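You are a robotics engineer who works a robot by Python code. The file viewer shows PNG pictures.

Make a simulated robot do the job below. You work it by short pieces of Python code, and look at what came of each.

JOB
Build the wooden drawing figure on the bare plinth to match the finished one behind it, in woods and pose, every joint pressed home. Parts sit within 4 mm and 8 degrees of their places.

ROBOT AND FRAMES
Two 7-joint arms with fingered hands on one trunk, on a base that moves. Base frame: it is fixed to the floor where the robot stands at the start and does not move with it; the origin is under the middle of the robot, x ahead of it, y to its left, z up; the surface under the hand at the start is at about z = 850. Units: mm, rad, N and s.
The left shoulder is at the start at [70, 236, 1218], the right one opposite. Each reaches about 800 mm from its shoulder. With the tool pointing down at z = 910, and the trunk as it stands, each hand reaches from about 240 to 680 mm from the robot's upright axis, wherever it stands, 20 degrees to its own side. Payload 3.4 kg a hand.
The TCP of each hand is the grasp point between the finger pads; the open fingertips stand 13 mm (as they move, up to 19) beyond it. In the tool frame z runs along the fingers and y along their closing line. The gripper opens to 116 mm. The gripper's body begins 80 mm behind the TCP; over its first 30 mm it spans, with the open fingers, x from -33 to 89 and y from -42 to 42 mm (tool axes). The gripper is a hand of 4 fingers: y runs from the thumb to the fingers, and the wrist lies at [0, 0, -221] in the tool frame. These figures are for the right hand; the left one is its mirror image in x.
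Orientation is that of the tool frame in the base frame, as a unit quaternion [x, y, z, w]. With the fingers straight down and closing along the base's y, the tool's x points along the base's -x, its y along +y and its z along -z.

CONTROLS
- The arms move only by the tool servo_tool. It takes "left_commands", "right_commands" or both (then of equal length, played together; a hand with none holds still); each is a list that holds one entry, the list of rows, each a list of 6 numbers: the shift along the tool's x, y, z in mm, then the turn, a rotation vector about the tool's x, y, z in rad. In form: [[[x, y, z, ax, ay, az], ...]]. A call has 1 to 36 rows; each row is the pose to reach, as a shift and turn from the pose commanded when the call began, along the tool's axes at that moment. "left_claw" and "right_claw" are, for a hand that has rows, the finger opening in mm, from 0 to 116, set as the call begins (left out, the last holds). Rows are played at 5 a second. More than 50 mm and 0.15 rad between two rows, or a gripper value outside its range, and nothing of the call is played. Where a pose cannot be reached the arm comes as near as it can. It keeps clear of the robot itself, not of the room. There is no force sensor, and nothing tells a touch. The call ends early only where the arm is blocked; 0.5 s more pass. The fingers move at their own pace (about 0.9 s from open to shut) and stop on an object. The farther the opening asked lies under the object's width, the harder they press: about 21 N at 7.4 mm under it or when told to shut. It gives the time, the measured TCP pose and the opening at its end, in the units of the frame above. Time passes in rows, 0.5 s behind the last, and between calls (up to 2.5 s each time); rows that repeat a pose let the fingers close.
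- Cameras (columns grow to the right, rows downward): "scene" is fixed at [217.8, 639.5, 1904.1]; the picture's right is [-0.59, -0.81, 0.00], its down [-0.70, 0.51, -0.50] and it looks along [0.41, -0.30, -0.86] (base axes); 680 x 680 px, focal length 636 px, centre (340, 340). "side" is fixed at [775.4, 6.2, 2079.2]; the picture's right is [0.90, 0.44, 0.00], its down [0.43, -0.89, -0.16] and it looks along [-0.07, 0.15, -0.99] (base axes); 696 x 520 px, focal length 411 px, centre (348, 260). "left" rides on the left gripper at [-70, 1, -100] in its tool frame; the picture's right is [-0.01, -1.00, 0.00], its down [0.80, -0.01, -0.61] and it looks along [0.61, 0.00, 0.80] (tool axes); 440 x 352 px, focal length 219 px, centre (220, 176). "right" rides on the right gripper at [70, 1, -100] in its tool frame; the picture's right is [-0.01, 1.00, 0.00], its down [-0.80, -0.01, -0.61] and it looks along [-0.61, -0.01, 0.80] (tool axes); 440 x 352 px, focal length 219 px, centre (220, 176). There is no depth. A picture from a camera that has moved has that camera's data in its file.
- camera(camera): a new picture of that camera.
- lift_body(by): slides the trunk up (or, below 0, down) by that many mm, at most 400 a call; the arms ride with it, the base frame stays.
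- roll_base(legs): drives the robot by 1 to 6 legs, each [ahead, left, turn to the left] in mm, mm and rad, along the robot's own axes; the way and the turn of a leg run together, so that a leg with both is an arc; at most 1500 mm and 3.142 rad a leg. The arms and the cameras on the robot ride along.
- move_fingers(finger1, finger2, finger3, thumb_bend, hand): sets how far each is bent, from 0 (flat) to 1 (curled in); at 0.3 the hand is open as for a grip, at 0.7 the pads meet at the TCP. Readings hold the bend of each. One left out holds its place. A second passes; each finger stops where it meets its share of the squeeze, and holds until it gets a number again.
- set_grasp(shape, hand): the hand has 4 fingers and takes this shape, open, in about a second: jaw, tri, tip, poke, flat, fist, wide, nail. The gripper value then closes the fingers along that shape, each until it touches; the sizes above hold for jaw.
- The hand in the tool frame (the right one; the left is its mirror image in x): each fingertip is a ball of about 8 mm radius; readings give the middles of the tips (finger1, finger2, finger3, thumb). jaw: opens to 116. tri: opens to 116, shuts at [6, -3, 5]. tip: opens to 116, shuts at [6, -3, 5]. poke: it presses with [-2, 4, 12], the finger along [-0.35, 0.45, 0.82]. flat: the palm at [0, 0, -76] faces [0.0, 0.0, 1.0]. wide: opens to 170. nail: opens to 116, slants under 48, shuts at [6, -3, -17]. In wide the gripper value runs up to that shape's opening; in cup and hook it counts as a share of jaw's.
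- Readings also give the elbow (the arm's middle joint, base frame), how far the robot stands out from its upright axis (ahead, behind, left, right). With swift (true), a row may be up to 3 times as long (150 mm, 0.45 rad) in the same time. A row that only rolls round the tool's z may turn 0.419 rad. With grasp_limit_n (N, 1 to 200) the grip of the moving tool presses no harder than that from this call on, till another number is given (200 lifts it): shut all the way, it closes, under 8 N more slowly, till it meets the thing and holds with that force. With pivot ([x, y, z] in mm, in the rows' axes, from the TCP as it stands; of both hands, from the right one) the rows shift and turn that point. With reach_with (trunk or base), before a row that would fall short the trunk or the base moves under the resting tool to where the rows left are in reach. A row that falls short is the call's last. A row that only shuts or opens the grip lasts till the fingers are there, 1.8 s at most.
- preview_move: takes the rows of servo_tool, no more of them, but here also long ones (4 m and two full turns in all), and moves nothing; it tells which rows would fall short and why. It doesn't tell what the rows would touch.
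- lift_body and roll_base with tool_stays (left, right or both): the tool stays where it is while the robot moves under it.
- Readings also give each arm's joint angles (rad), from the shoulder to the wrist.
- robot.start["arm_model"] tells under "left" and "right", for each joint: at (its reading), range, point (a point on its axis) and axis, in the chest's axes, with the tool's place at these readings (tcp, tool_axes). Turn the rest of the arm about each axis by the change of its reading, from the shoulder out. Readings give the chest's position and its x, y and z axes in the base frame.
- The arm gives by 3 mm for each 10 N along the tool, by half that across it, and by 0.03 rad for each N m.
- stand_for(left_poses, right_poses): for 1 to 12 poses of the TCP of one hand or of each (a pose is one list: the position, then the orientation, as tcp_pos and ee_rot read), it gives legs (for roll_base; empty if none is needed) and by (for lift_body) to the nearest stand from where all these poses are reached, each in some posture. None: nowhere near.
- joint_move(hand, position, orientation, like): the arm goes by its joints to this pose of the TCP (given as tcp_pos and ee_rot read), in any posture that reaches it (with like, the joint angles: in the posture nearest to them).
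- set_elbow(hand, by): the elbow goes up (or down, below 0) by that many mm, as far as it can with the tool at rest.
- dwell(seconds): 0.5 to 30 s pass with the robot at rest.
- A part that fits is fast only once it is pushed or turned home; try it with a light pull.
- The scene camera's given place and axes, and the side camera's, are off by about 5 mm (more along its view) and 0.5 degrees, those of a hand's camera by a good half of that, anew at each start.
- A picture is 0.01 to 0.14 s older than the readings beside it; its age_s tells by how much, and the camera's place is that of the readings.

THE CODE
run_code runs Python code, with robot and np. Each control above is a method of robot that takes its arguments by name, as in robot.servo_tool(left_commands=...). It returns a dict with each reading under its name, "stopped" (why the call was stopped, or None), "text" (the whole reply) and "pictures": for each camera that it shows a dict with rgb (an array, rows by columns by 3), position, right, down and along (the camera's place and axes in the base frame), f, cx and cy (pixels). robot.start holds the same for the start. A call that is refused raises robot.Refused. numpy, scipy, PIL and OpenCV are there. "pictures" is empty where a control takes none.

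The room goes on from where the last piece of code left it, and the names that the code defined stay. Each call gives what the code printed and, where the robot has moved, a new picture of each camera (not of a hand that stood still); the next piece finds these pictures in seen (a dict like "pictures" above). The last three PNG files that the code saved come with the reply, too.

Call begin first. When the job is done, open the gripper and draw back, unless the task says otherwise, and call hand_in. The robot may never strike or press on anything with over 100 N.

Request:
begin()

```text
The code runs in /workdir/runs/start0.
time_s: 0.0
left_tcp_pos: [349.6, 343.8, 1242.2]
left_ee_rot: [0.0, 1.0, -0.001, -0.001]
left_width: 116.2
left_shape: jaw
left_bend: [0.3, 0.3, 0.3, 0.3]
left_fingertips: [[-19.3, 66.3, 4.9], [18.9, 65.5, 5.3], [18.9, -65.6, 5.2], [-18.6, -65.6, 4.7]]
left_joint angles: [0.089, 2.124, 0.417, 1.885, -0.866, 1.815, -1.07]
left_elbow: [81.9, 462.9, 1372.0]
right_tcp_pos: [411.2, -1.8, 1207.9]
right_ee_rot: [0.0, 1.0, 0.0, 0.001]
right_width: 116.1
right_shape: jaw
right_bend: [0.3, 0.3, 0.3, 0.3]
right_fingertips: [[19.2, 66.2, 5.0], [-19.2, 66.2, 5.1], [-18.3, -65.8, 4.7], [19.2, -65.1, 5.1]]
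right_joint angles: [1.836, 0.216, -1.213, 1.501, -1.319, 1.988, 2.957]
right_elbow: [330.0, -269.0, 1300.4]
trunk travel left (down, up): [-725.0, 215.0]
robot x, y, heading: [1.4, 2.4, -0.001]
stands out: [453.0, 263.0, 540.0, 335.0]
chest position: [2.1, 1.5, 1217.3]
chest axes: [[1.0, 0.0, -0.0022], [0.0, 1.0, -0.0012], [0.0022, 0.0012, 1.0]]
at 0 s; pictures: scene, right, left, side
```

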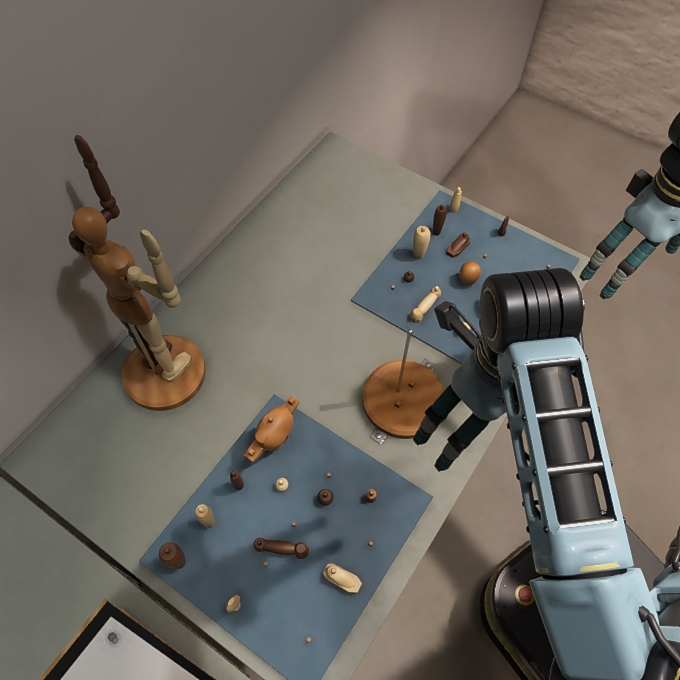

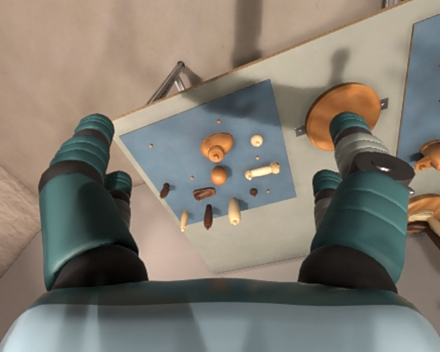

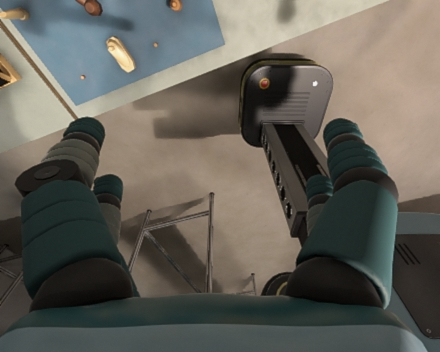

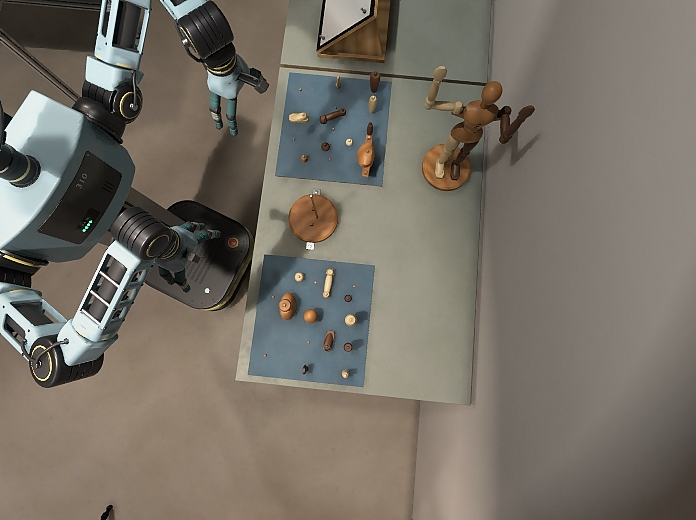

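```python
import numpy as np, cv2, json
from PIL import Image
print(robot.start.keys())
for k,v in robot.start['pictures'].items():
    print(k, {a:(b if a!='rgb' else b.shape) for a,b in v.items()})
print(robot.start['arm_model'])
def crop(pic, x0,y0,x1,y1, s, name):
    im = pic['rgb'] if isinstance(pic,dict) else pic
    c = im[y0:y1,x0:x1]
    c = cv2.resize(c,None,fx=s,fy=s,interpolation=cv2.INTER_CUBIC)
    Image.fromarray(c).save(name)
P0=robot.start['pictures']
crop(P0['scene'],40,120,240,420,4,'a.png')
crop(P0['scene'],130,380,440,680,3.5,'b.png')
crop(P0['scene'],340,170,580,450,4,'c.png')
```

```text
dict_keys(['stopped', 'text', 'time_s', 'left_tcp_pos', 'left_ee_rot', 'left_width', 'left_shape', 'left_bend', 'left_fingertips', 'left_joint angles', 'left_elbow', 'right_tcp_pos', 'right_ee_rot', 'right_width', 'right_shape', 'right_bend', 'right_fingertips', 'right_joint angles', 'right_elbow', 'trunk travel left (down, up)', 'robot x, y, heading', 'stands out', 'chest position', 'chest axes', 'pictures', 'arm_model'])
scene {'position': array([ 217.8,  639.5, 1904.1]), 'right': array([-0.5858, -0.8104,  0.    ]), 'down': array([-0.7001,  0.5061, -0.5037]), 'along': array([ 0.4082, -0.2951, -0.8639]), 'f': 636.2, 'cx': 340.0, 'cy': 340.0, 'age_s': 0.057, 'rgb': (680, 680, 3)}
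right {'position': array([ 342.2,   -2.9, 1307.5]), 'right': array([0.0088, 1.    , 0.    ]), 'down': array([ 0.795 , -0.007 ,  0.6065]), 'along': array([ 0.6065, -0.0053, -0.795 ]), 'f': 218.8, 'cx': 220.0, 'cy': 176.0, 'age_s': 0.048, 'rgb': (352, 440, 3)}
left {'position': array([ 420.6,  345.1, 1342.8]), 'right': array([ 9.1e-03, -1.0e+00,  4.0e-04]), 'down': array([-0.7945, -0.007 ,  0.6072]), 'along': array([-0.6071, -0.0058, -0.7946]), 'f': 218.8, 'cx': 220.0, 'cy': 176.0, 'age_s': 0.046, 'rgb': (352, 440, 3)}
side {'position': array([ 775.4,    6.2, 2079.2]), 'right': array([0.8986, 0.4388, 0.    ]), 'down': array([ 0.4328, -0.8864, -0.164 ]), 'along': array([-0.0719,  0.1473, -0.9865]), 'f': 410.6, 'cx': 348.0, 'cy': 260.0, 'age_s': 0.068, 'rgb': (520, 696, 3)}
{'left': {'at': [0.08988, 2.12407, 0.41713, 1.88548, -0.86586, 1.81462, -1.07024], 'range': [[-1.15192, 2.96706], [-0.40143, 2.56563], [-2.56563, 2.56563], [0.03491, 2.51327], [-2.86234, 2.86234], [-2.00713, 2.00713], [-3.00197, 3.00197]], 'point': [[67.3, 167.7, 0.4], [67.3, 234.6, 0.5], [63.3, 304.3, 43.5], [79.2, 461.0, 156.2], [168.3, 437.0, 197.9], [343.9, 340.8, 248.2], [344.1, 340.9, 193.2]], 'axis': [[0.0, -1.0, -0.0012], [0.9958, -0.0001, 0.092], [0.0483, -0.8502, -0.5243], [0.4749, 0.4813, -0.7368], [-0.8505, 0.466, -0.2438], [0.4799, 0.8773, 0.0029], [-0.0035, -0.0015, 1.0]], 'slides': [False, False, False, False, False, False, False], 'tcp': [344.6, 341.2, 26.8], 'tool_axes': [[-1.0, 0.0, -0.0035], [0.0, 1.0, 0.0015], [0.0035, 0.0015, -1.0]]}, 'right': {'at': [1.83591, 0.2159, -1.2137, 1.50098, -1.31999, 1.98863, 2.95676], 'range': [[-1.15192, 2.96706], [-0.40143, 2.56563], [-2.56563, 2.56563], [0.03491, 2.51327], [-2.86234, 2.86234], [-2.00713, 2.00713], [-3.00197, 3.00197]], 'point': [[67.3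, -170.7, 0.0], [67.3, -237.6, -0.1], [144.6, -255.2, 21.1], [327.8, -270.1, 81.7], [370.8, -190.9, 127.9], [405.2, -5.6, 212.2], [405.4, -5.5, 157.2]], 'axis': [[0.0, -1.0, -0.0012], [0.2641, 0.0012, -0.9645], [0.9421, -0.2146, 0.2577], [-0.3197, -0.3425, 0.8834], [0.1668, 0.8975, 0.4083], [-0.9829, 0.1842, -0.0033], [0.0038, 0.0022, -1.0]], 'slides': [False, False, False, False, False, False, False], 'tcp': [406.0, -5.2, -9.3], 'tool_axes': [[-1.0, 0.0004, -0.0038], [0.0004, 1.0, 0.0022], [0.0038, 0.0022, -1.0]]}}
at 0 s; pictures: a.png, b.png, c.png
```

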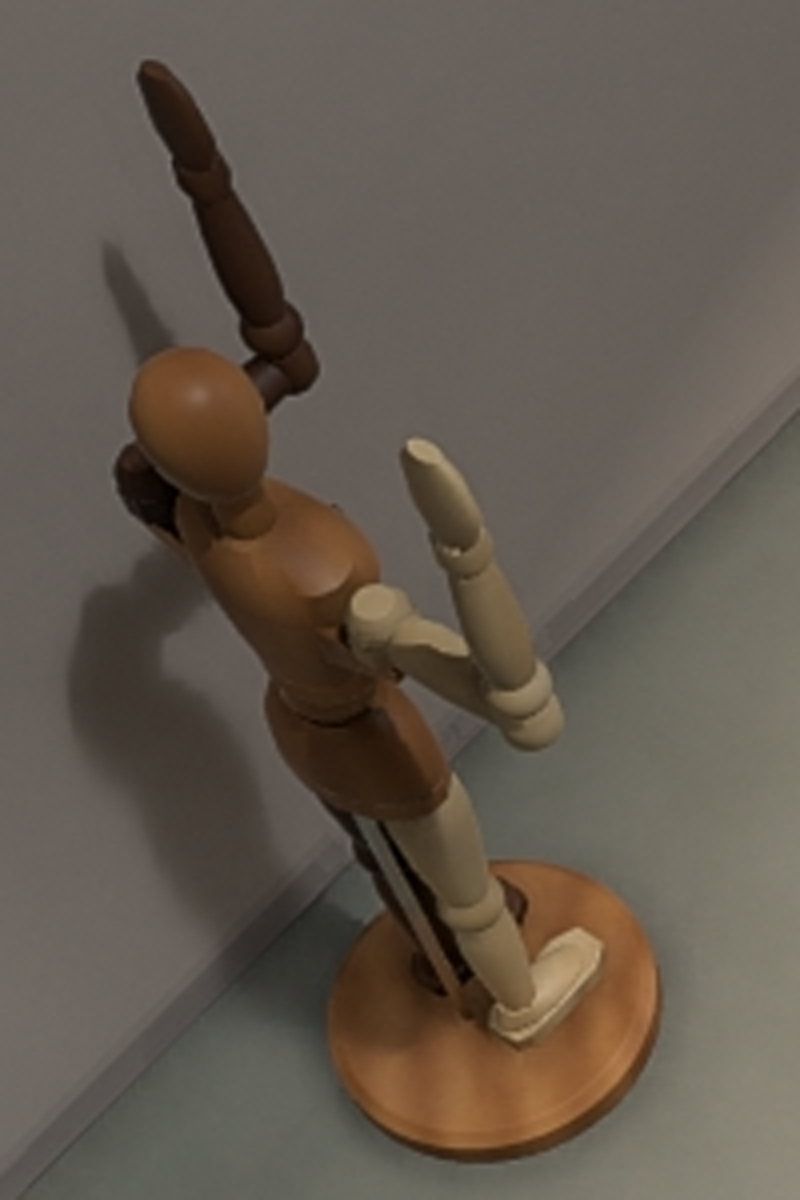

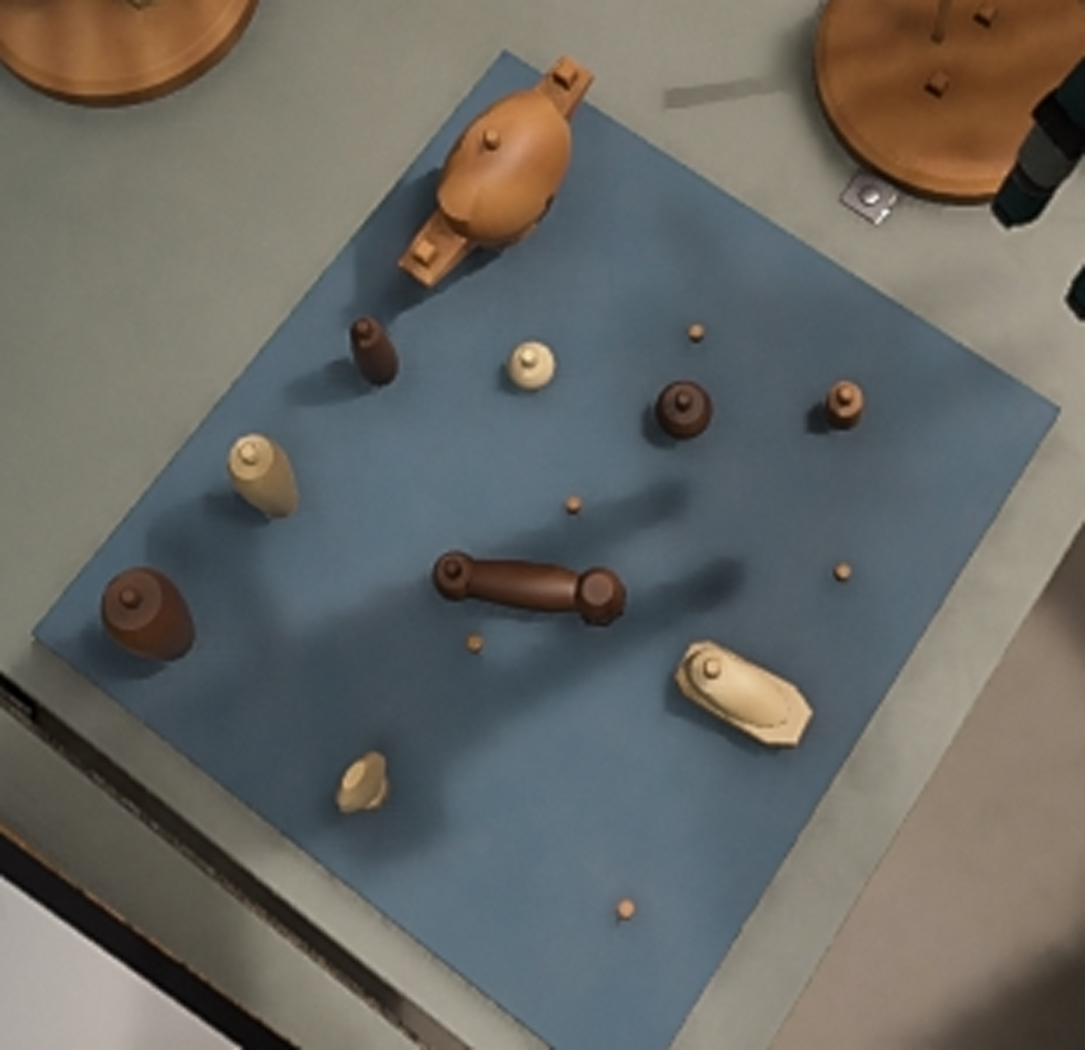

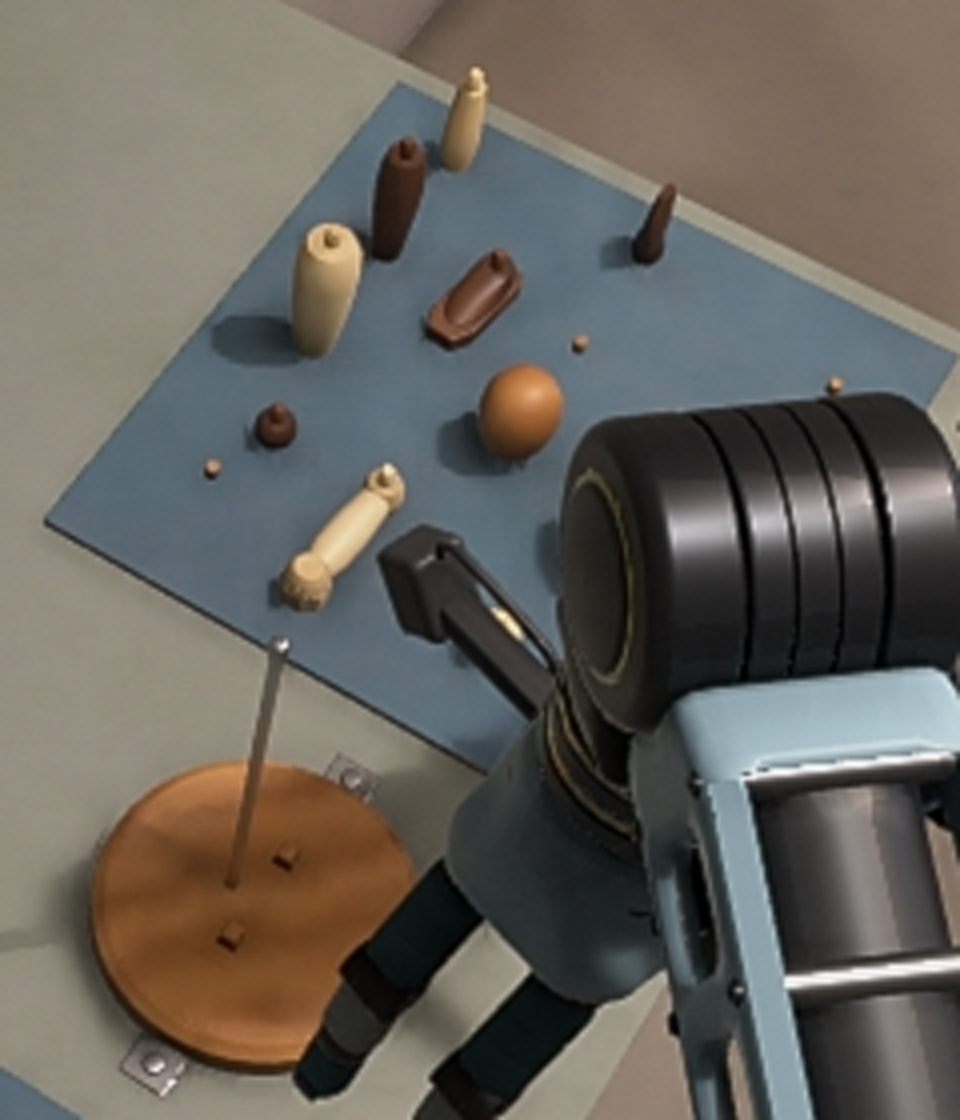

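```python
crop(P0['side'],260,50,550,260,4,'a.png')
crop(P0['side'],230,180,420,400,5,'b.png')
crop(P0['right'],100,50,420,270,3.5,'c.png')
```

```text
at 0 s; pictures: a.png, b.png, c.png
```

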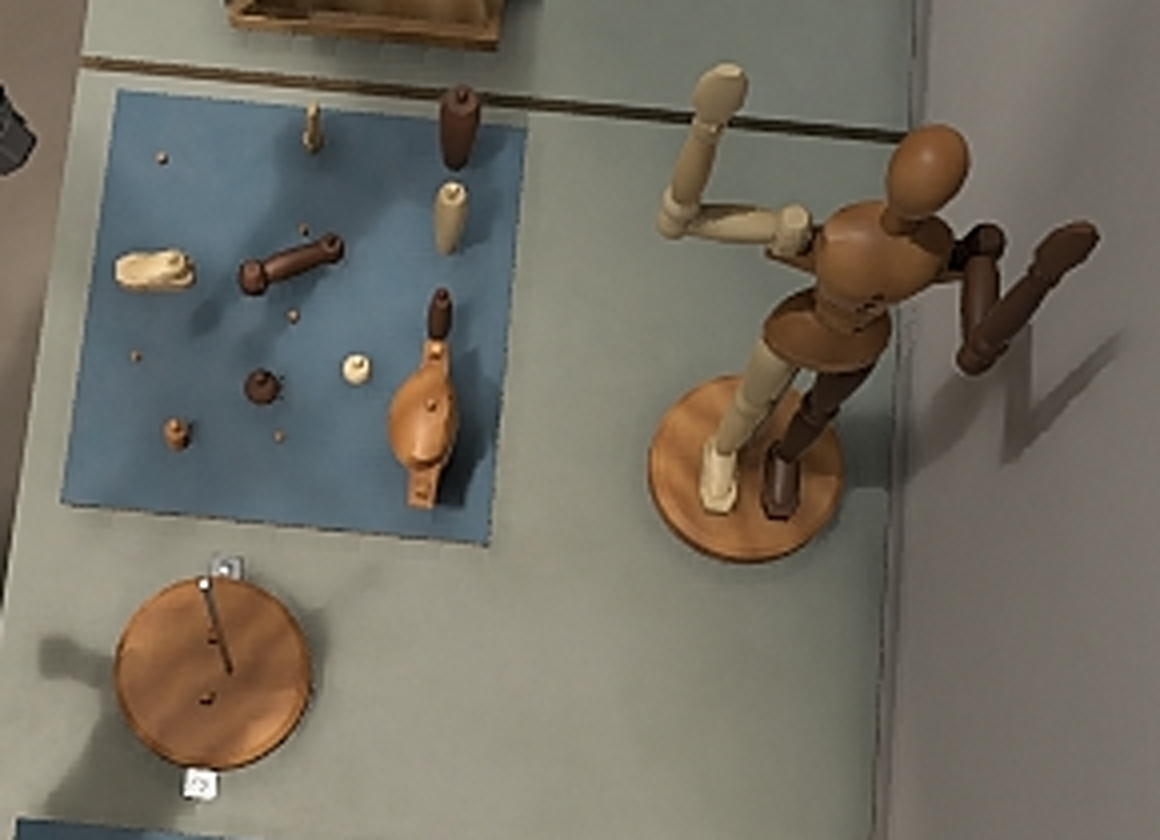

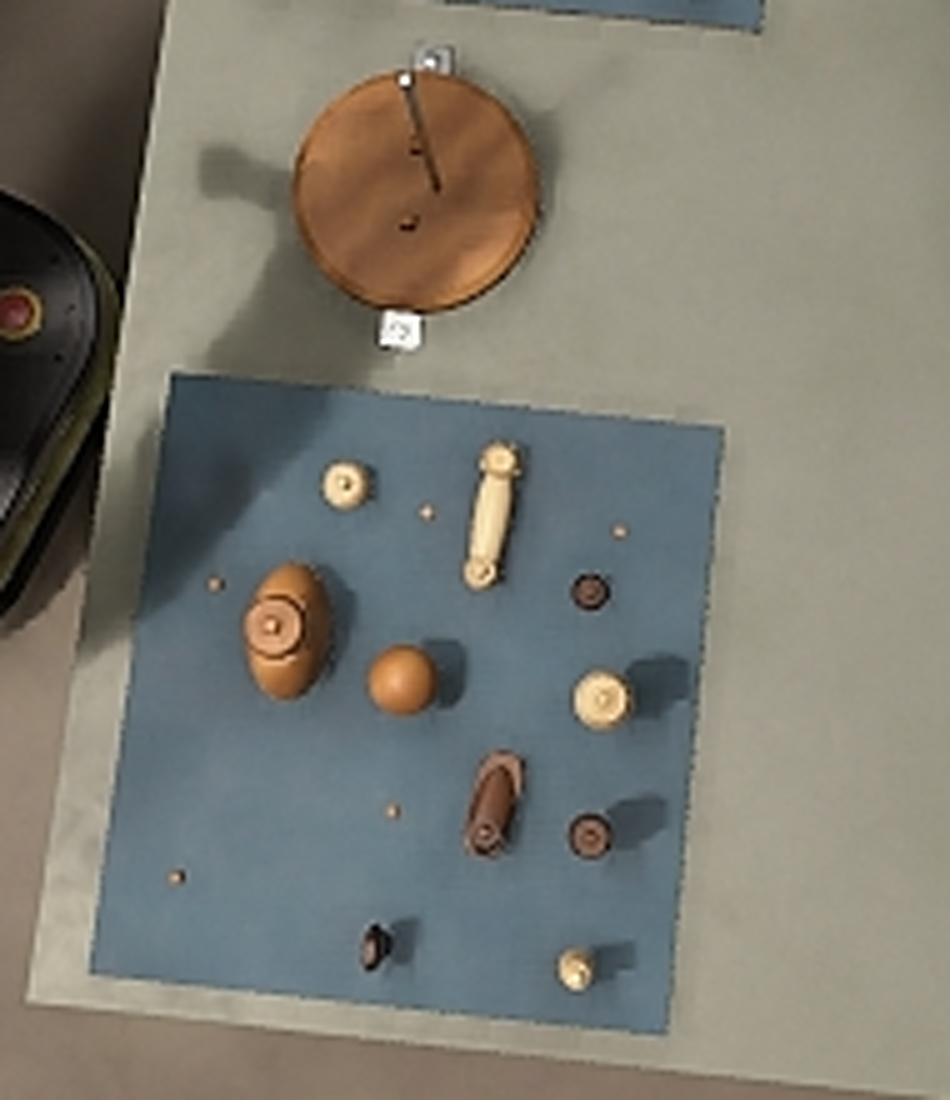

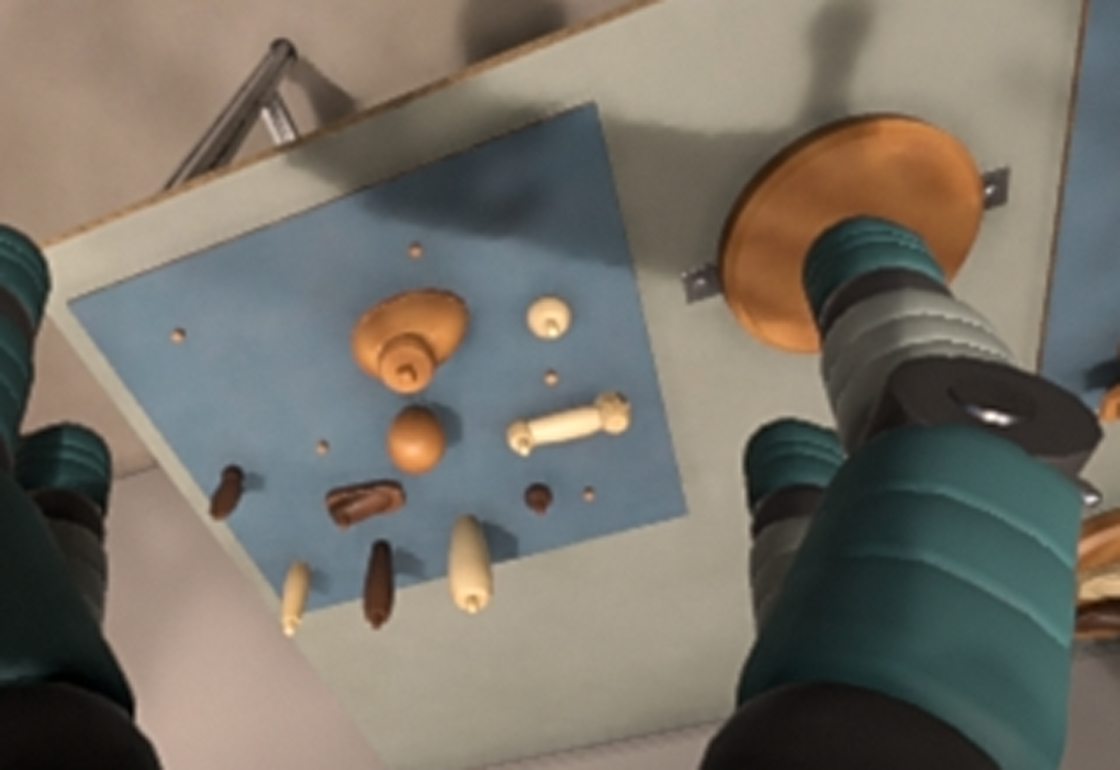

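```python
from scipy.spatial.transform import Rotation as Rot
np.set_printoptions(precision=2,suppress=True,linewidth=160)
def ray(p,u,v):
    d=np.array(p['along'])+np.array(p['right'])*(u-p['cx'])/p['f']+np.array(p['down'])*(v-p['cy'])/p['f']
    return np.array(p['position'],float), d/np.linalg.norm(d)
def onz(p,u,v,z):
    o,d=ray(p,u,v); return o+d*(z-o[2])/d[2]
def proj(p,X):
    X=np.asarray(X,float)-p['position']
    z=X@p['along']
    return np.stack([p['cx']+p['f']*(X@p['right'])/z, p['cy']+p['f']*(X@p['down'])/z],-1)
def tri(obs):
    A=np.zeros((3,3));b=np.zeros(3)
    for p,u,v in obs:
        o,d=ray(p,u,v);M=np.eye(3)-np.outer(d,d);A+=M;b+=M@o
    X=np.linalg.solve(A,b)
    return X,[np.round(proj(p,X)-[u,v],1) for p,u,v in obs]
S=P0['scene'];D=P0['side']
def sb(x,y): return (S,130+x/3.5,380+y/3.5)
def sc(x,y): return (S,340+x/4,170+y/4)
def sa(x,y): return (S,40+x/4,120+y/4)
def da(x,y): return (D,260+x/4,50+y/4)
def db(x,y): return (D,230+x/5,180+y/5)
L={'matL_far_right':[sb(505,50),da(489,545)],'matL_near_right':[sb(1060,408),da(62,502)],'matL_far_left':[sb(33,636),da(527,127)],
'matR_far_left':[sc(44,522),db(724,428)],'matR_far_right':[sc(399,82),db(667,1034)],'matR_near_right':[sc(955,353),db(91,971)],
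'rodtop':[sc(281,645),db(405,79)],'rodbase':[sc(231,884),db(437,190)],'pegL':[sc(231,932),db(416,147)],'pegR':[sc(287,853),db(408,220)],
'chest neck':[sb(491,138),da(432,405)],'chestL':[sb(424,250),da(436,349)],'chestR':[sb(566,70),da(423,491)],
'ref hand light':[sa(420,450),da(728,70)],'ref hand dark':[sa(150,65),da(1092,229)],'ref head':[sa(198,420),da(929,168)],
'ref sh light':[sa(374,603),da(795,217)],'ref elbow light':[sa(533,725),da(672,222)],'ref elbow dark':[sa(295,368),da(972,360)],'ref sh dark':[sa(135,462),da(988,237)],
'thigh dark':[sb(129,596),da(461,94)],'shin light':[sb(249,453),da(453,191)],'fore dark':[sb(365,325),da(442,294)],
'thigh light':[sc(332,238),db(603,698)],'shin dark':[sc(406,146),db(590,836)],'fore light':[sc(476,74),db(577,972)],
'head':[sc(521,410),db(403,680)],
}
for k,o in L.items(): print(k,*tri(o))
```

```text
matL_far_right [683.3  444.32 865.18] [array([2.1, 0.5]), array([ 1.2, -0.4])]
matL_near_right [372.03 331.54 863.85] [array([3.4, 0.7]), array([ 1.8, -0.3])]
matL_far_left [561.32 772.62 872.37] [array([2.4, 0.5]), array([ 1.1, -0.5])]
matR_far_left [768.74 210.5  860.29] [array([1.7, 0.4]), array([ 1.1, -0.3])]
matR_far_right [ 889.95 -121.27  858.6 ] [array([1.3, 0.2]), array([ 1. , -0.3])]
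matR_near_right [ 578.52 -233.9   858.4 ] [array([2.7, 0.1]), array([ 1.8, -0.4])]
rodtop [ 551.04  263.43 1087.45] [array([2.9, 0.5]), array([ 1.7, -0.4])]
rodbase [552.7  263.9  878.83] [array([3. , 0.6]), array([ 1.7, -0.4])]
pegL [531.37 280.87 886.94] [array([3.4, 0.7]), array([ 1.9, -0.5])]
pegR [547.12 237.7  888.14] [array([2.9, 0.5]), array([ 1.7, -0.4])]
chest neck [608.31 490.17 955.75] [array([2.7, 0.6]), array([ 1.4, -0.5])]
chestL [588.7  541.25 933.37] [array([2.9, 0.7]), array([ 1.5, -0.6])]
chestR [627.54 437.87 929.88] [array([2.7, 0.6]), array([ 1.5, -0.5])]
ref hand light [ 721.16  543.28 1346.1 ] [array([2.3, 0.8]), array([ 1.2, -0.7])]
ref hand dark [ 912.04  541.6  1345.58] [array([0.5, 0.2]), array([ 0.3, -0.1])]
ref head [ 834.07  584.33 1280.54] [array([1. , 0.4]), array([ 0.6, -0.3])]
ref sh light [ 782.54  564.96 1224.25] [array([1.7, 0.6]), array([ 0.9, -0.5])]
ref elbow light [ 720.85  542.79 1207.08] [array([2.1, 0.7]), array([ 1.2, -0.6])]
ref elbow dark [ 907.41  539.1  1207.74] [array([1.4, 0.5]), array([ 0.8, -0.4])]
ref sh dark [ 885.57  603.65 1222.14] [array([2.1, 0.8]), array([ 1.2, -0.7])]
thigh dark [522.1  720.98 960.05] [array([3.4, 0.7]), array([ 1.5, -0.7])]
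shin light [548.41 652.25 950.5 ] [array([3. , 0.7]), array([ 1.4, -0.6])]
fore dark [573.78 581.82 934.96] [array([2.7, 0.6]), array([ 1.4, -0.5])]
thigh light [774.7   33.04 945.05] [array([2.1, 0.4]), array([ 1.5, -0.4])]
shin dark [800.73 -36.69 941.77] [array([2. , 0.3]), array([ 1.5, -0.4])]
fore light [ 825.54 -105.97  929.01] [array([1.5, 0.2]), array([ 1.1, -0.3])]
head [667.4   -6.74 891.65] [array([2.4, 0.3]), array([ 1.6, -0.4])]
at 0 s; pictures: none, as the robot has not moved
```

```python
import datetime
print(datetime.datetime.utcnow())
Z=[[[0,0,0,0,0,0]]]
for sh in ['tri','tip','jaw']:
    r=robot.set_grasp(shape=sh,hand='left')
    for w in [60,40,25,15]:
        r=robot.servo_tool(left_commands=Z,left_claw=w)
        print(sh,w,r['left_width'],r['left_fingertips'],r['left_bend'])
print(r['text'])
print(r['left_tcp_pos'],r['left_ee_rot'],r['pictures'].keys())
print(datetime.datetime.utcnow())
```

```text
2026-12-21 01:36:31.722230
tri 60 59.6 [[-19.4, 37.4, 4.0], [18.8, 37.7, 4.1], [19.4, -38.5, 4.0], [-18.3, -38.7, 5.2]] [0.5, 0.5, 0.49, 0.49]
tri 40 38.9 [[-19.3, 28.9, 4.9], [18.7, 28.6, 5.4], [19.1, -27.8, 4.2], [-18.5, -27.8, 5.5]] [0.57, 0.57, 0.56, 0.57]
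tri 25 23.0 [[-18.6, 20.1, 4.8], [18.9, 20.1, 5.4], [19.4, -21.0, 4.6], [-18.7, -20.0, 4.2]] [0.62, 0.62, 0.62, 0.62]
tri 15 15.6 [[-18.7, 14.6, 3.5], [19.2, 14.5, 3.8], [18.9, -15.0, 4.4], [-20.0, -16.1, 4.2]] [0.65, 0.65, 0.65, 0.64]
tip 60 59.4 [[-19.2, 37.9, 4.6], [20.3, 38.3, 5.0], [19.2, -36.6, 5.3], [-19.0, -37.8, 5.5]] [0.5, 0.5, 0.5, 0.49]
tip 40 38.8 [[-19.9, 28.0, 5.1], [19.0, 27.5, 5.0], [18.1, -27.7, 4.8], [-19.5, -28.0, 4.4]] [0.57, 0.57, 0.57, 0.56]
tip 25 24.4 [[-19.0, 21.2, 4.5], [19.0, 20.4, 3.8], [18.9, -18.5, 3.8], [-18.7, -19.7, 5.1]] [0.62, 0.62, 0.62, 0.62]
tip 15 14.5 [[-18.4, 14.6, 4.1], [19.0, 16.0, 4.3], [19.6, -15.2, 4.2], [-19.5, -14.6, 4.9]] [0.66, 0.65, 0.65, 0.65]
jaw 60 59.1 [[-19.6, 36.3, 5.3], [19.0, 36.7, 4.9], [19.4, -38.1, 4.8], [-18.7, -38.1, 4.7]] [0.5, 0.5, 0.5, 0.5]
jaw 40 40.0 [[-18.5, 27.2, 3.7], [19.2, 27.8, 4.2], [18.5, -28.7, 4.1], [-18.9, -27.9, 4.7]] [0.57, 0.57, 0.57, 0.56]
jaw 25 25.2 [[-19.5, 18.8, 4.4], [19.1, 18.5, 3.7], [19.9, -20.0, 4.1], [-20.0, -20.1, 3.4]] [0.63, 0.63, 0.62, 0.61]
jaw 15 15.5 [[-19.5, 13.8, 4.3], [19.3, 12.3, 3.6], [18.4, -13.8, 4.3], [-19.4, -15.1, 3.5]] [0.66, 0.67, 0.66, 0.65]
time_s: 20.6
left_tcp_pos: [347.7, 342.9, 1242.9]
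left_ee_rot: [0.0, 1.0, -0.001, -0.001]
left_width: 15.5
left_shape: jaw
left_bend: [0.66, 0.67, 0.66, 0.65]
left_fingertips: [[-19.5, 13.8, 4.3], [19.3, 12.3, 3.6], [18.4, -13.8, 4.3], [-19.4, -15.1, 3.5]]
left_joint angles: [0.093, 2.124, 0.419, 1.888, -0.862, 1.817, -1.066]
left_elbow: [83.8, 462.4, 1375.6]
right_tcp_pos: [411.3, -2.1, 1207.5]
right_ee_rot: [0.0, 1.0, 0.0, 0.0]
right_width: 116.1
right_shape: jaw
right_bend: [0.3, 0.3, 0.3, 0.3]
right_fingertips: [[19.2, 66.2, 5.0], [-19.2, 66.2, 5.1], [-18.3, -65.8, 4.7], [19.2, -65.1, 5.1]]
right_joint angles: [1.834, 0.216, -1.215, 1.501, -1.319, 1.99, 2.957]
right_elbow: [330.9, -267.6, 1301.6]
left joints allow a turn about the tool's z of: [2.094, -4.363]
trunk travel left (down, up): [-725.0, 215.0]
robot x, y, heading: [1.4, 2.4, -0.001]
stands out: [453.0, 263.0, 540.0, 336.0]
chest position: [2.1, 1.5, 1217.3]
chest axes: [[1.0, 0.0, -0.0022], [0.0, 1.0, -0.0012], [0.0022, 0.0012, 1.0]]
[347.7, 342.9, 1242.9] [0.0, 1.0, -0.001, -0.001] dict_keys([])
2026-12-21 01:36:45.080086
at 21 s; pictures: scene, left, side
```

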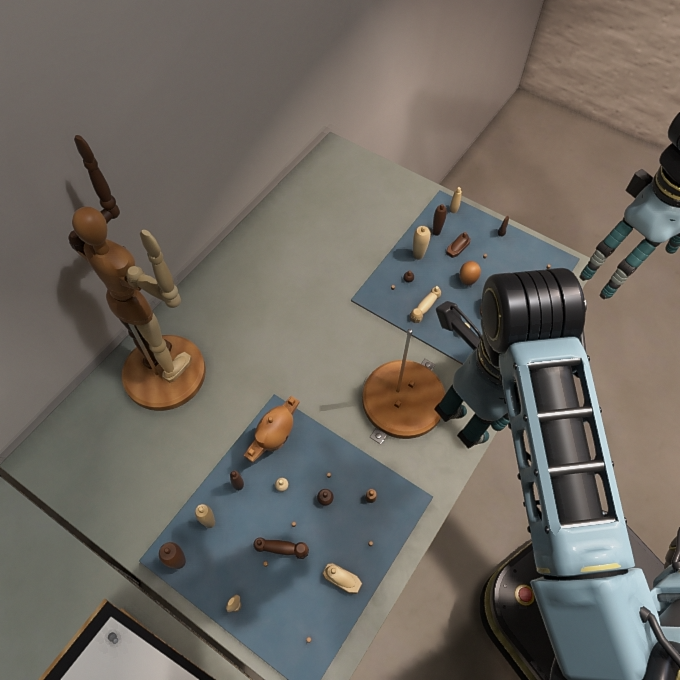

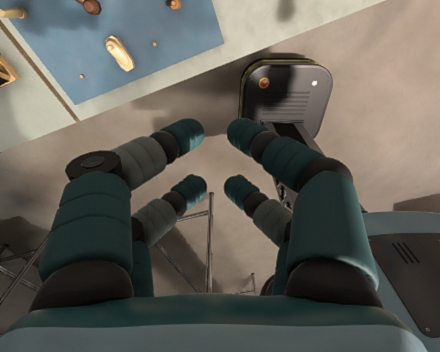

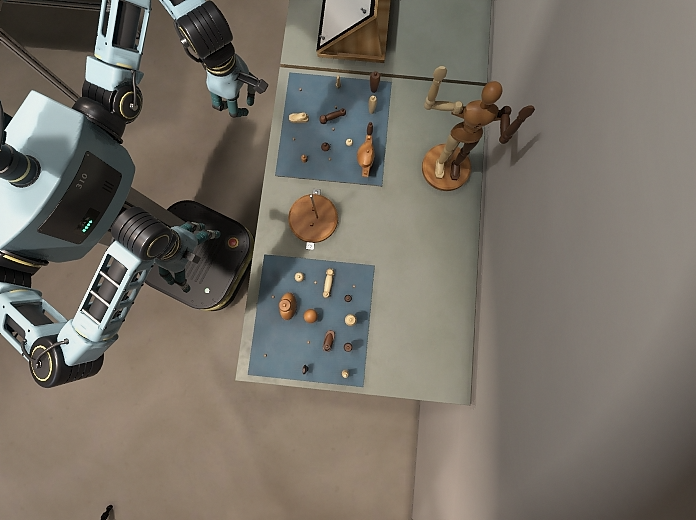

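```python
import pickle,os
TH=np.radians(20.0)
RT=Rot.from_euler('z',TH).as_matrix(); OT=np.array([545.,262.,0.])
def T2B(p): return np.asarray(p,float)@RT.T+OT
def B2T(p): return (np.asarray(p,float)-OT)@RT
last={}
def upd(r):
    last.update({k:v for k,v in r.items() if k not in('pictures',)})
    if r.get('stopped'): print('STOPPED:',r['stopped'])
    return r
upd(r)
def meas(h):
    "TCP pose in the table frame"
    return B2T(last[h+'_tcp_pos']), RT.T@Rot.from_quat(last[h+'_ee_rot']).as_matrix()
def ori(h,yaw,tilt,roll=0):
    "tool z points down, tilted by tilt toward heading yaw (deg, table frame); camera on top/far side"
    y,t=np.radians([yaw,tilt]); hd=np.array([np.cos(y),np.sin(y),0]); up=np.array([0,0,1.])
    z=np.sin(t)*hd-np.cos(t)*up; c=np.cos(t)*hd+np.sin(t)*up
    x=c if h=='right' else -c
    R=np.stack([x,np.cross(z,x),z],1)
    return R@Rot.from_euler('z',np.radians(roll)).as_matrix()
r=upd(robot.servo_tool(left_commands=Z,left_claw=116))
r=upd(robot.roll_base(legs=[[55,82,0],[0,0,TH]]))
print(r['text'])
print(meas('left'),meas('right'))
```

```text
time_s: 24.5
left_tcp_pos: [267.4, 524.7, 1242.6]
left_ee_rot: [-0.173, 0.985, -0.001, -0.001]
left_width: 115.7
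left_shape: jaw
left_bend: [0.3, 0.3, 0.3, 0.28]
left_fingertips: [[-19.5, 65.7, 4.7], [18.6, 66.6, 5.2], [19.6, -66.3, 5.2], [-19.7, -66.1, 4.7]]
left_joint angles: [0.093, 2.124, 0.419, 1.888, -0.862, 1.817, -1.066]
left_elbow: [-23.4, 545.0, 1374.8]
right_tcp_pos: [442.9, 219.5, 1206.7]
right_ee_rot: [-0.172, 0.985, -0.001, -0.001]
right_width: 116.1
right_shape: jaw
right_bend: [0.3, 0.3, 0.3, 0.3]
right_fingertips: [[19.2, 66.2, 5.0], [-19.2, 66.2, 5.1], [-18.3, -65.8, 4.7], [19.2, -65.1, 5.1]]
right_joint angles: [1.836, 0.216, -1.215, 1.501, -1.319, 1.99, 2.957]
right_elbow: [457.9, -57.1, 1298.6]
trunk travel left (down, up): [-725.0, 215.0]
robot x, y, heading: [54.2, 83.8, 0.342]
stands out: [453.0, 263.0, 540.0, 336.0]
chest position: [57.8, 85.2, 1217.6]
chest axes: [[0.9404, 0.34, -0.0024], [-0.34, 0.9404, -0.0011], [0.0018, 0.0018, 1.0]]
(array([-171.01,  341.8 , 1242.6 ]), array([[-1.,  0., -0.],
       [ 0.,  1., -0.],
       [ 0., -0., -1.]])) (array([-110.48,   -5.02, 1206.7 ]), array([[-1.,  0., -0.],
       [ 0.,  1., -0.],
       [ 0., -0., -1.]]))
at 25 s; pictures: scene, right, left, side
```

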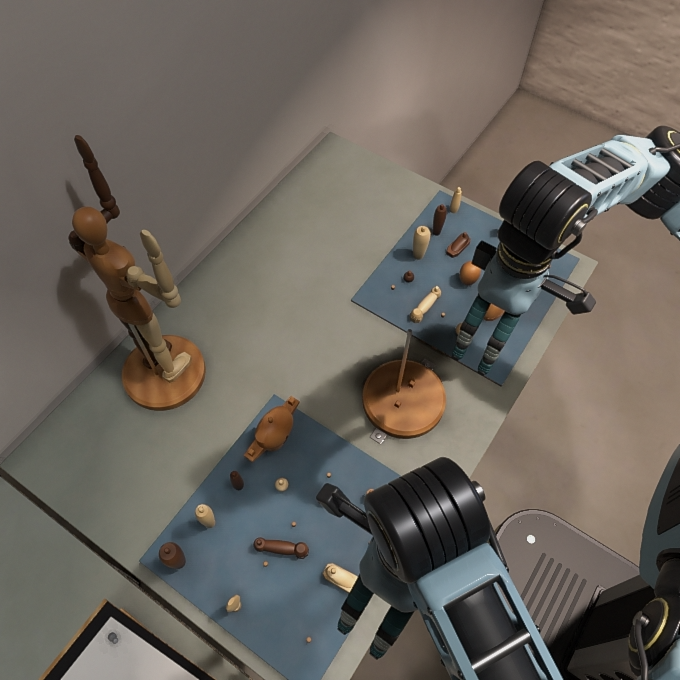

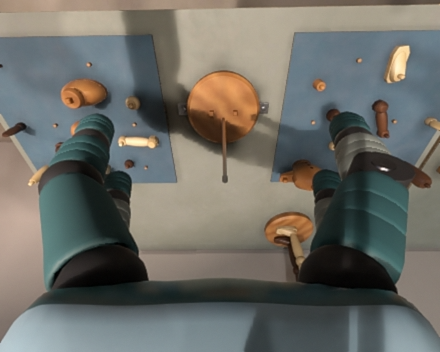

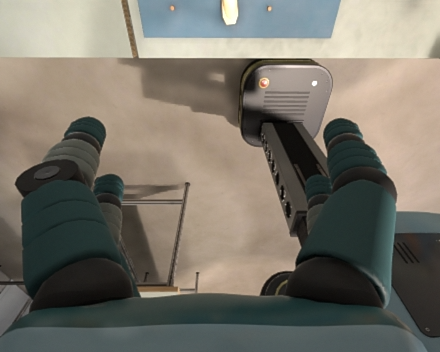

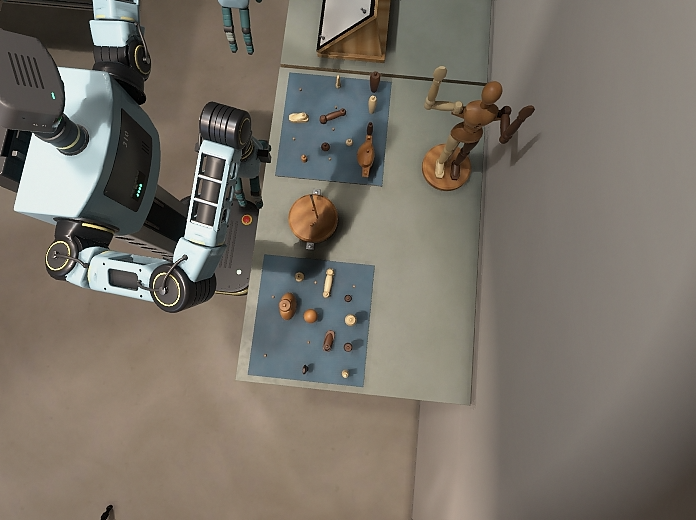

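```python
AM=robot.start['arm_model']
def fk(h,q,full=False):
    m=AM[h]; R=np.eye(3); t=np.zeros(3); pts=[]
    for i in range(7):
        a=np.array(m['axis'][i]);a/=np.linalg.norm(a);p=np.array(m['point'][i])
        pts.append(R@p+t)
        Ri=Rot.from_rotvec(a*(q[i]-m['at'][i])).as_matrix()
        t=t+R@(p-Ri@p); R=R@Ri
    P=R@np.array(m['tcp'])+t; Q=R@np.array(m['tool_axes']).T
    C=np.array(last['chest axes']).T; c=np.array(last['chest position'])
    if full: return B2T(C@P+c),RT.T@C@Q,[B2T(C@x+c) for x in pts]
    return B2T(C@P+c),RT.T@C@Q
for h in('left','right'): print(fk(h,last[h+'_joint angles'])[0],meas(h)[0])
def mkrows(p0,R0,way,step=35,astep=0.11):
    "rows for waypoints [(p,R)], relative to p0,R0"
    rows=[];pa,Ra=p0,R0
    for p,R in way:
        rv=Rot.from_matrix(Ra.T@R).as_rotvec(); d=np.asarray(p,float)-pa
        n=max(1,int(np.ceil(max(np.linalg.norm(d)/step,np.linalg.norm(rv)/astep))))
        for i in range(1,n+1):
            pi=pa+d*i/n; Ri=Ra@Rot.from_rotvec(rv*i/n).as_matrix()
            rows.append((pi,Ri))
        pa,Ra=np.asarray(p,float),R
    return rows
def rel(p0,R0,rows):
    return [[float(x) for x in list(R0.T@(p-p0))+list(Rot.from_matrix(R0.T@R).as_rotvec())] for p,R in rows]
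def go(h,p=None,R=None,way=None,claw=None,step=35,astep=0.11,hold=0,check=True,**kw):
    p0,R0=meas(h)
    if way is None: way=[(p0 if p is None else np.asarray(p,float),R0 if R is None else R)]
    rows=mkrows(p0,R0,way,step,astep); rows+= [rows[-1]]*hold
    while rows:
        ch,rows=rows[:36],rows[36:]
        a={h+'_commands':[rel(p0,R0,ch)]}
        if claw is not None: a[h+'_claw']=claw
        r=upd(robot.servo_tool(**a,**kw))
        if r.get('stopped'): break
        p0,R0=ch[-1]
    e=err(h,*way[-1])
    if check and (np.linalg.norm(e[0])>4 or np.linalg.norm(e[1])>2): print('OFF',h,e)
    return r
def err(h,p,R):
    pm,Rm=meas(h); return pm-p, np.degrees(Rot.from_matrix(Rm@R.T).as_rotvec())
def prev(h,way):
    p0,R0=meas(h)
    r=robot.preview_move(**{h+'_commands':[rel(p0,R0,way)]}); return r['text']
def cam(c):
    p=dict(robot.camera(camera=c)['pictures'][c]); return totab(p,c)
def totab(p,c):
    p=dict(p); p['position']=B2T(p['position'])
    for k in('right','down','along'): p[k]=RT.T@np.array(p[k])
    p['name']=c
    if c in('left','right'): p['tcp']=meas(c)
    return p
for k,o in L.items(): print(k,B2T(tri(o)[0]))
print(prev('right',[((-110,-240,1200),ori('right',0,0,90)),((-60,-240,1150),ori('right',0,35))]))
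print(prev('right',[((-110,-240,1200),ori('right',0,0,-90)),((-60,-240,1150),ori('right',0,35))]))
print(prev('left',[((-60,340,1150),ori('left',0,35))]))
```

```text
[-174.17  339.9  1244.04] [-171.01  341.8  1242.6 ]
[-112.49   -6.   1206.99] [-110.48   -5.02 1206.7 ]
matL_far_right [192.32 124.02 865.18]
matL_near_right [-138.76  124.5   863.85]
matL_far_left [189.98 474.25 872.37]
matR_far_left [ 192.63 -124.92  860.29]
matR_far_right [ 193.06 -478.13  858.6 ]
matR_near_right [-138.11 -477.45  858.4 ]
rodtop [   6.17   -0.73 1087.45]
rodbase [  7.88  -0.84 878.83]
pegL [ -6.36  22.4  886.94]
pegR [ -6.32 -23.56 888.14]
chest neck [137.53 192.76 955.75]
chestL [136.57 247.46 933.37]
chestR [137.71 137.03 929.88]
ref hand light [ 261.74  204.07 1346.1 ]
ref hand dark [ 440.54  137.2  1345.58]
ref head [ 381.88  204.02 1280.54]
ref sh light [ 326.83  203.44 1224.25]
ref elbow light [ 261.28  203.72 1207.08]
ref elbow dark [ 435.33  136.44 1207.74]
ref sh dark [ 436.88  204.56 1222.14]
thigh dark [135.46 439.13 960.05]
shin light [136.68 365.55 950.5 ]
fore dark [136.43 290.68 934.96]
thigh light [ 137.53 -293.71  945.05]
shin dark [ 138.15 -368.14  941.77]
fore light [ 137.77 -441.73  929.01]
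head [  23.11 -294.4   891.65]
right hand would fall short: row 2 (row 2: joint 3, 7 at its end (1 is at the shoulder); short by 32.0 mm and 2.164 rad; another posture of the arm reaches the last pose; with reach_with the robot looks for a place from which the rows are in reach)
right fingertips at the last pose, as now bent (base frame): [[610.0, -41.0, 1157.0], [581.0, -51.0, 1135.0], [536.0, 73.0, 1135.0], [565.0, 83.0, 1157.0]]
right hand would fall short: row 1, 2 (row 1: joint 3, 7 at its end (1 is at the shoulder); short by 112.0 mm and 0.75 rad; another posture of the arm reaches the last pose; with reach_with the robot looks for a place from which the rows are in reach)
right fingertips at the last pose, as now bent (base frame): [[610.0, -41.0, 1157.0], [581.0, -51.0, 1135.0], [536.0, 73.0, 1135.0], [565.0, 83.0, 1157.0]]
every row is in reach
left fingertips at the last pose, as now bent (base frame): [[367.0, 628.0, 1158.0], [337.0, 618.0, 1136.0], [382.0, 494.0, 1136.0], [412.0, 504.0, 1158.0]]
at 25 s; pictures: scene, side
```

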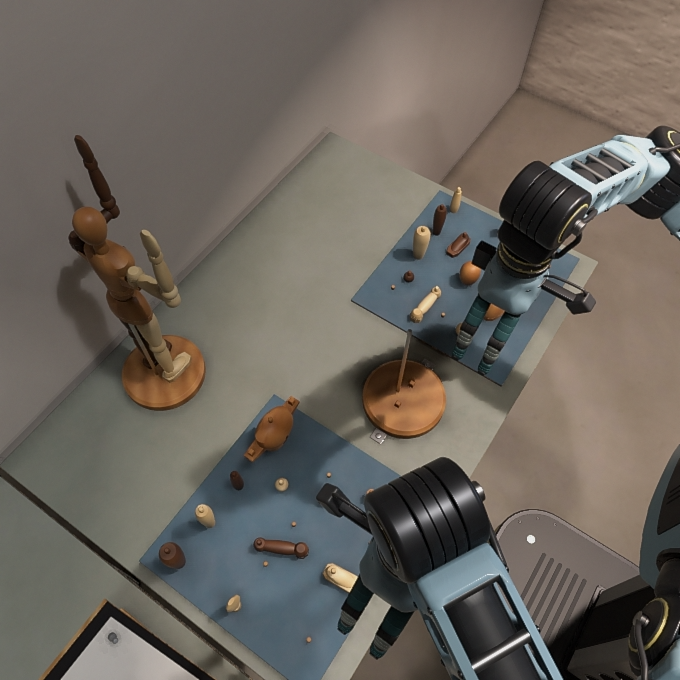

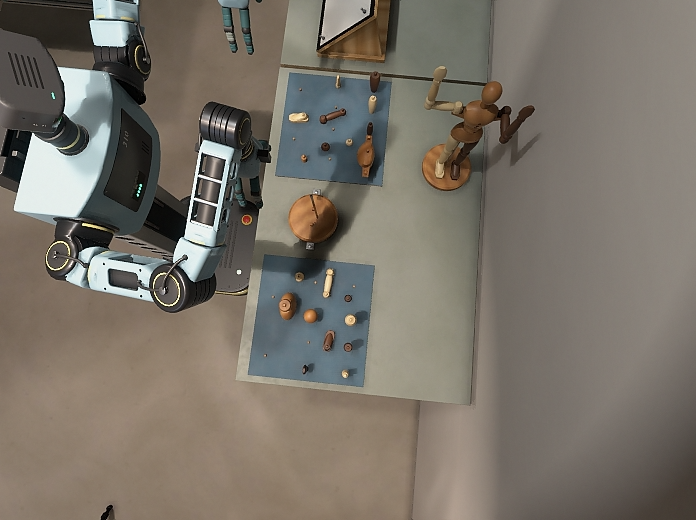

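```python
from scipy.optimize import least_squares
def ik(h,p,R,q0=None,n=12,dz=0,seed=0):
    rng=np.random.default_rng(seed); rg=np.array(AM[h]['range']); mid=rg.mean(1); half=(rg[:,1]-rg[:,0])/2
    p=np.asarray(p,float)-[0,0,dz]
    def f(q,w):
        P,Q=fk(h,q); 
        return np.r_[(P-p),200*Rot.from_matrix(Q@R.T).as_rotvec(), w*((q-mid)/half)**3]
    out=[]
    for i in range(n):
        s=np.clip(q0,rg[:,0]+.01,rg[:,1]-.01) if (q0 is not None and i==0) else mid+half*rng.uniform(-.7,.7,7)
        a=least_squares(f,s,bounds=(rg[:,0],rg[:,1]),args=(1.0,),max_nfev=60)
        e=np.linalg.norm(a.fun[:6])
        if e<1.5:
            m=np.min(half-np.abs(a.x-mid))
            if not any(np.abs(a.x-o[1]).max()<.3 for o in out): out.append((m,a.x,fk(h,a.x,True)[2][3]))
    out.sort(key=lambda o:-o[0]); return out
def prev(h,way):
    p0,R0=meas(h); rows=mkrows(p0,R0,way,80,0.25)
    r=robot.preview_move(**{h+'_commands':[rel(p0,R0,rows)]}); return r['text'].split('\n')[0]
for h,s in(('right',-1),('left',1)):
    for p,R in [((-60,s*240,1150),ori(h,0,35)),((0,s*23,900),ori(h,-s*45,45)),((137,s*370,930),ori(h,0,0)),((0,s*23,1040),ori(h,-s*60,90))]:
        print(h,p)
        for o in ik(h,p,R,n=8): print('   ',round(o[0],2),o[1],o[2])
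print(prev('right',[((-110,-240,1200),ori('right',0,0,90)),((-60,-240,1150),ori('right',0,35))]))
print(prev('right',[((-110,-240,1200),ori('right',0,0,-90)),((-60,-240,1150),ori('right',0,35))]))
```

```text
right (-60, -240, 1150)
    0.21 [ 1.88  1.25 -1.47  2.31 -1.76  1.49 -0.52] [-346.29 -488.54 1254.8 ]
    0.21 [ 1.39  1.19 -0.95  2.31 -1.86  1.65 -0.56] [-327.85 -482.77 1212.02]
    0.21 [-0.29  2.07  0.63  2.31 -1.56  1.12 -0.48] [-387.82 -468.66 1351.78]
    0.21 [-0.26  2.1   0.6   2.31  1.6  -1.1   2.66] [-390.22 -466.06 1357.25]
right (0, -23, 900)
    0.65 [ 0.81  0.68 -1.2   1.86  0.72 -0.84  1.95] [-278.36 -388.37 1066.66]
    0.42 [ 0.69  0.63 -1.06  1.86 -2.45  0.91 -1.29] [-291.66 -378.95 1044.48]
right (137, -370, 930)
right (0, -23, 1040)
    0.62 [ 1.2   0.94 -1.7   1.89 -2.01 -0.33 -1.49] [-282.23 -442.53 1148.26]
    0.62 [ 1.04  0.95 -1.51  1.89  0.91  0.26  1.81] [-293.59 -443.03 1126.39]
    0.39 [ 0.18  0.44 -0.38  1.89 -1.52  0.62 -2.61] [-379.41 -343.09  974.29]
left (-60, 240, 1150)
    0.2 [-0.14  2.18  0.46  2.31  1.65 -1.    2.64] [-400.69  452.2  1378.79]
    0.2 [ 1.32  1.18 -0.87  2.31 -1.87  1.68 -0.57] [-326.1   479.88 1204.75]
    0.2 [ 1.81  1.27 -1.4   2.31 -1.77  1.51 -0.53] [-345.25  487.11 1248.81]
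    0.2 [-0.27  2.06  0.61  2.31 -1.56  1.12 -0.49] [-388.67  467.8  1350.32]
left (0, 23, 900)
    0.64 [ 0.99  0.73 -1.42  1.87  0.73 -0.75  2.09] [-260.83  395.5  1099.81]
    0.44 [ 0.8   0.69 -1.19  1.87 -2.42  0.84 -1.19] [-278.71  387.88 1066.86]
left (137, 370, 930)
left (0, 23, 1040)
    0.62 [ 1.04  0.96 -1.51  1.9   0.9   0.26  1.82] [-293.96  442.27 1127.39]
    0.62 [ 1.2   0.96 -1.7   1.9  -2.02 -0.34 -1.48] [-282.64  441.74 1149.13]
    0.39 [ 0.18  0.44 -0.37  1.9  -1.51  0.62 -2.61] [-379.68  342.68  974.73]
right hand would fall short: row 14 (row 14: joint 3, 7 at its end (1 is at the shoulder); short by 3.0 mm and 2.182 rad; another posture of the arm reaches the last pose; with reach_with the robot looks for a place from which the rows are in reach)
right hand would fall short: row 4, 5, 6, 7, 8, 9, 10, 11, 12, 13, 14 (row 4: joint 3, 7 at its end (1 is at the shoulder); short by 11.0 mm and 0.087 rad; another posture of the arm reaches the last pose; with reach_with the robot looks for a place from which the rows are in reach)
at 25 s; pictures: scene, side
```

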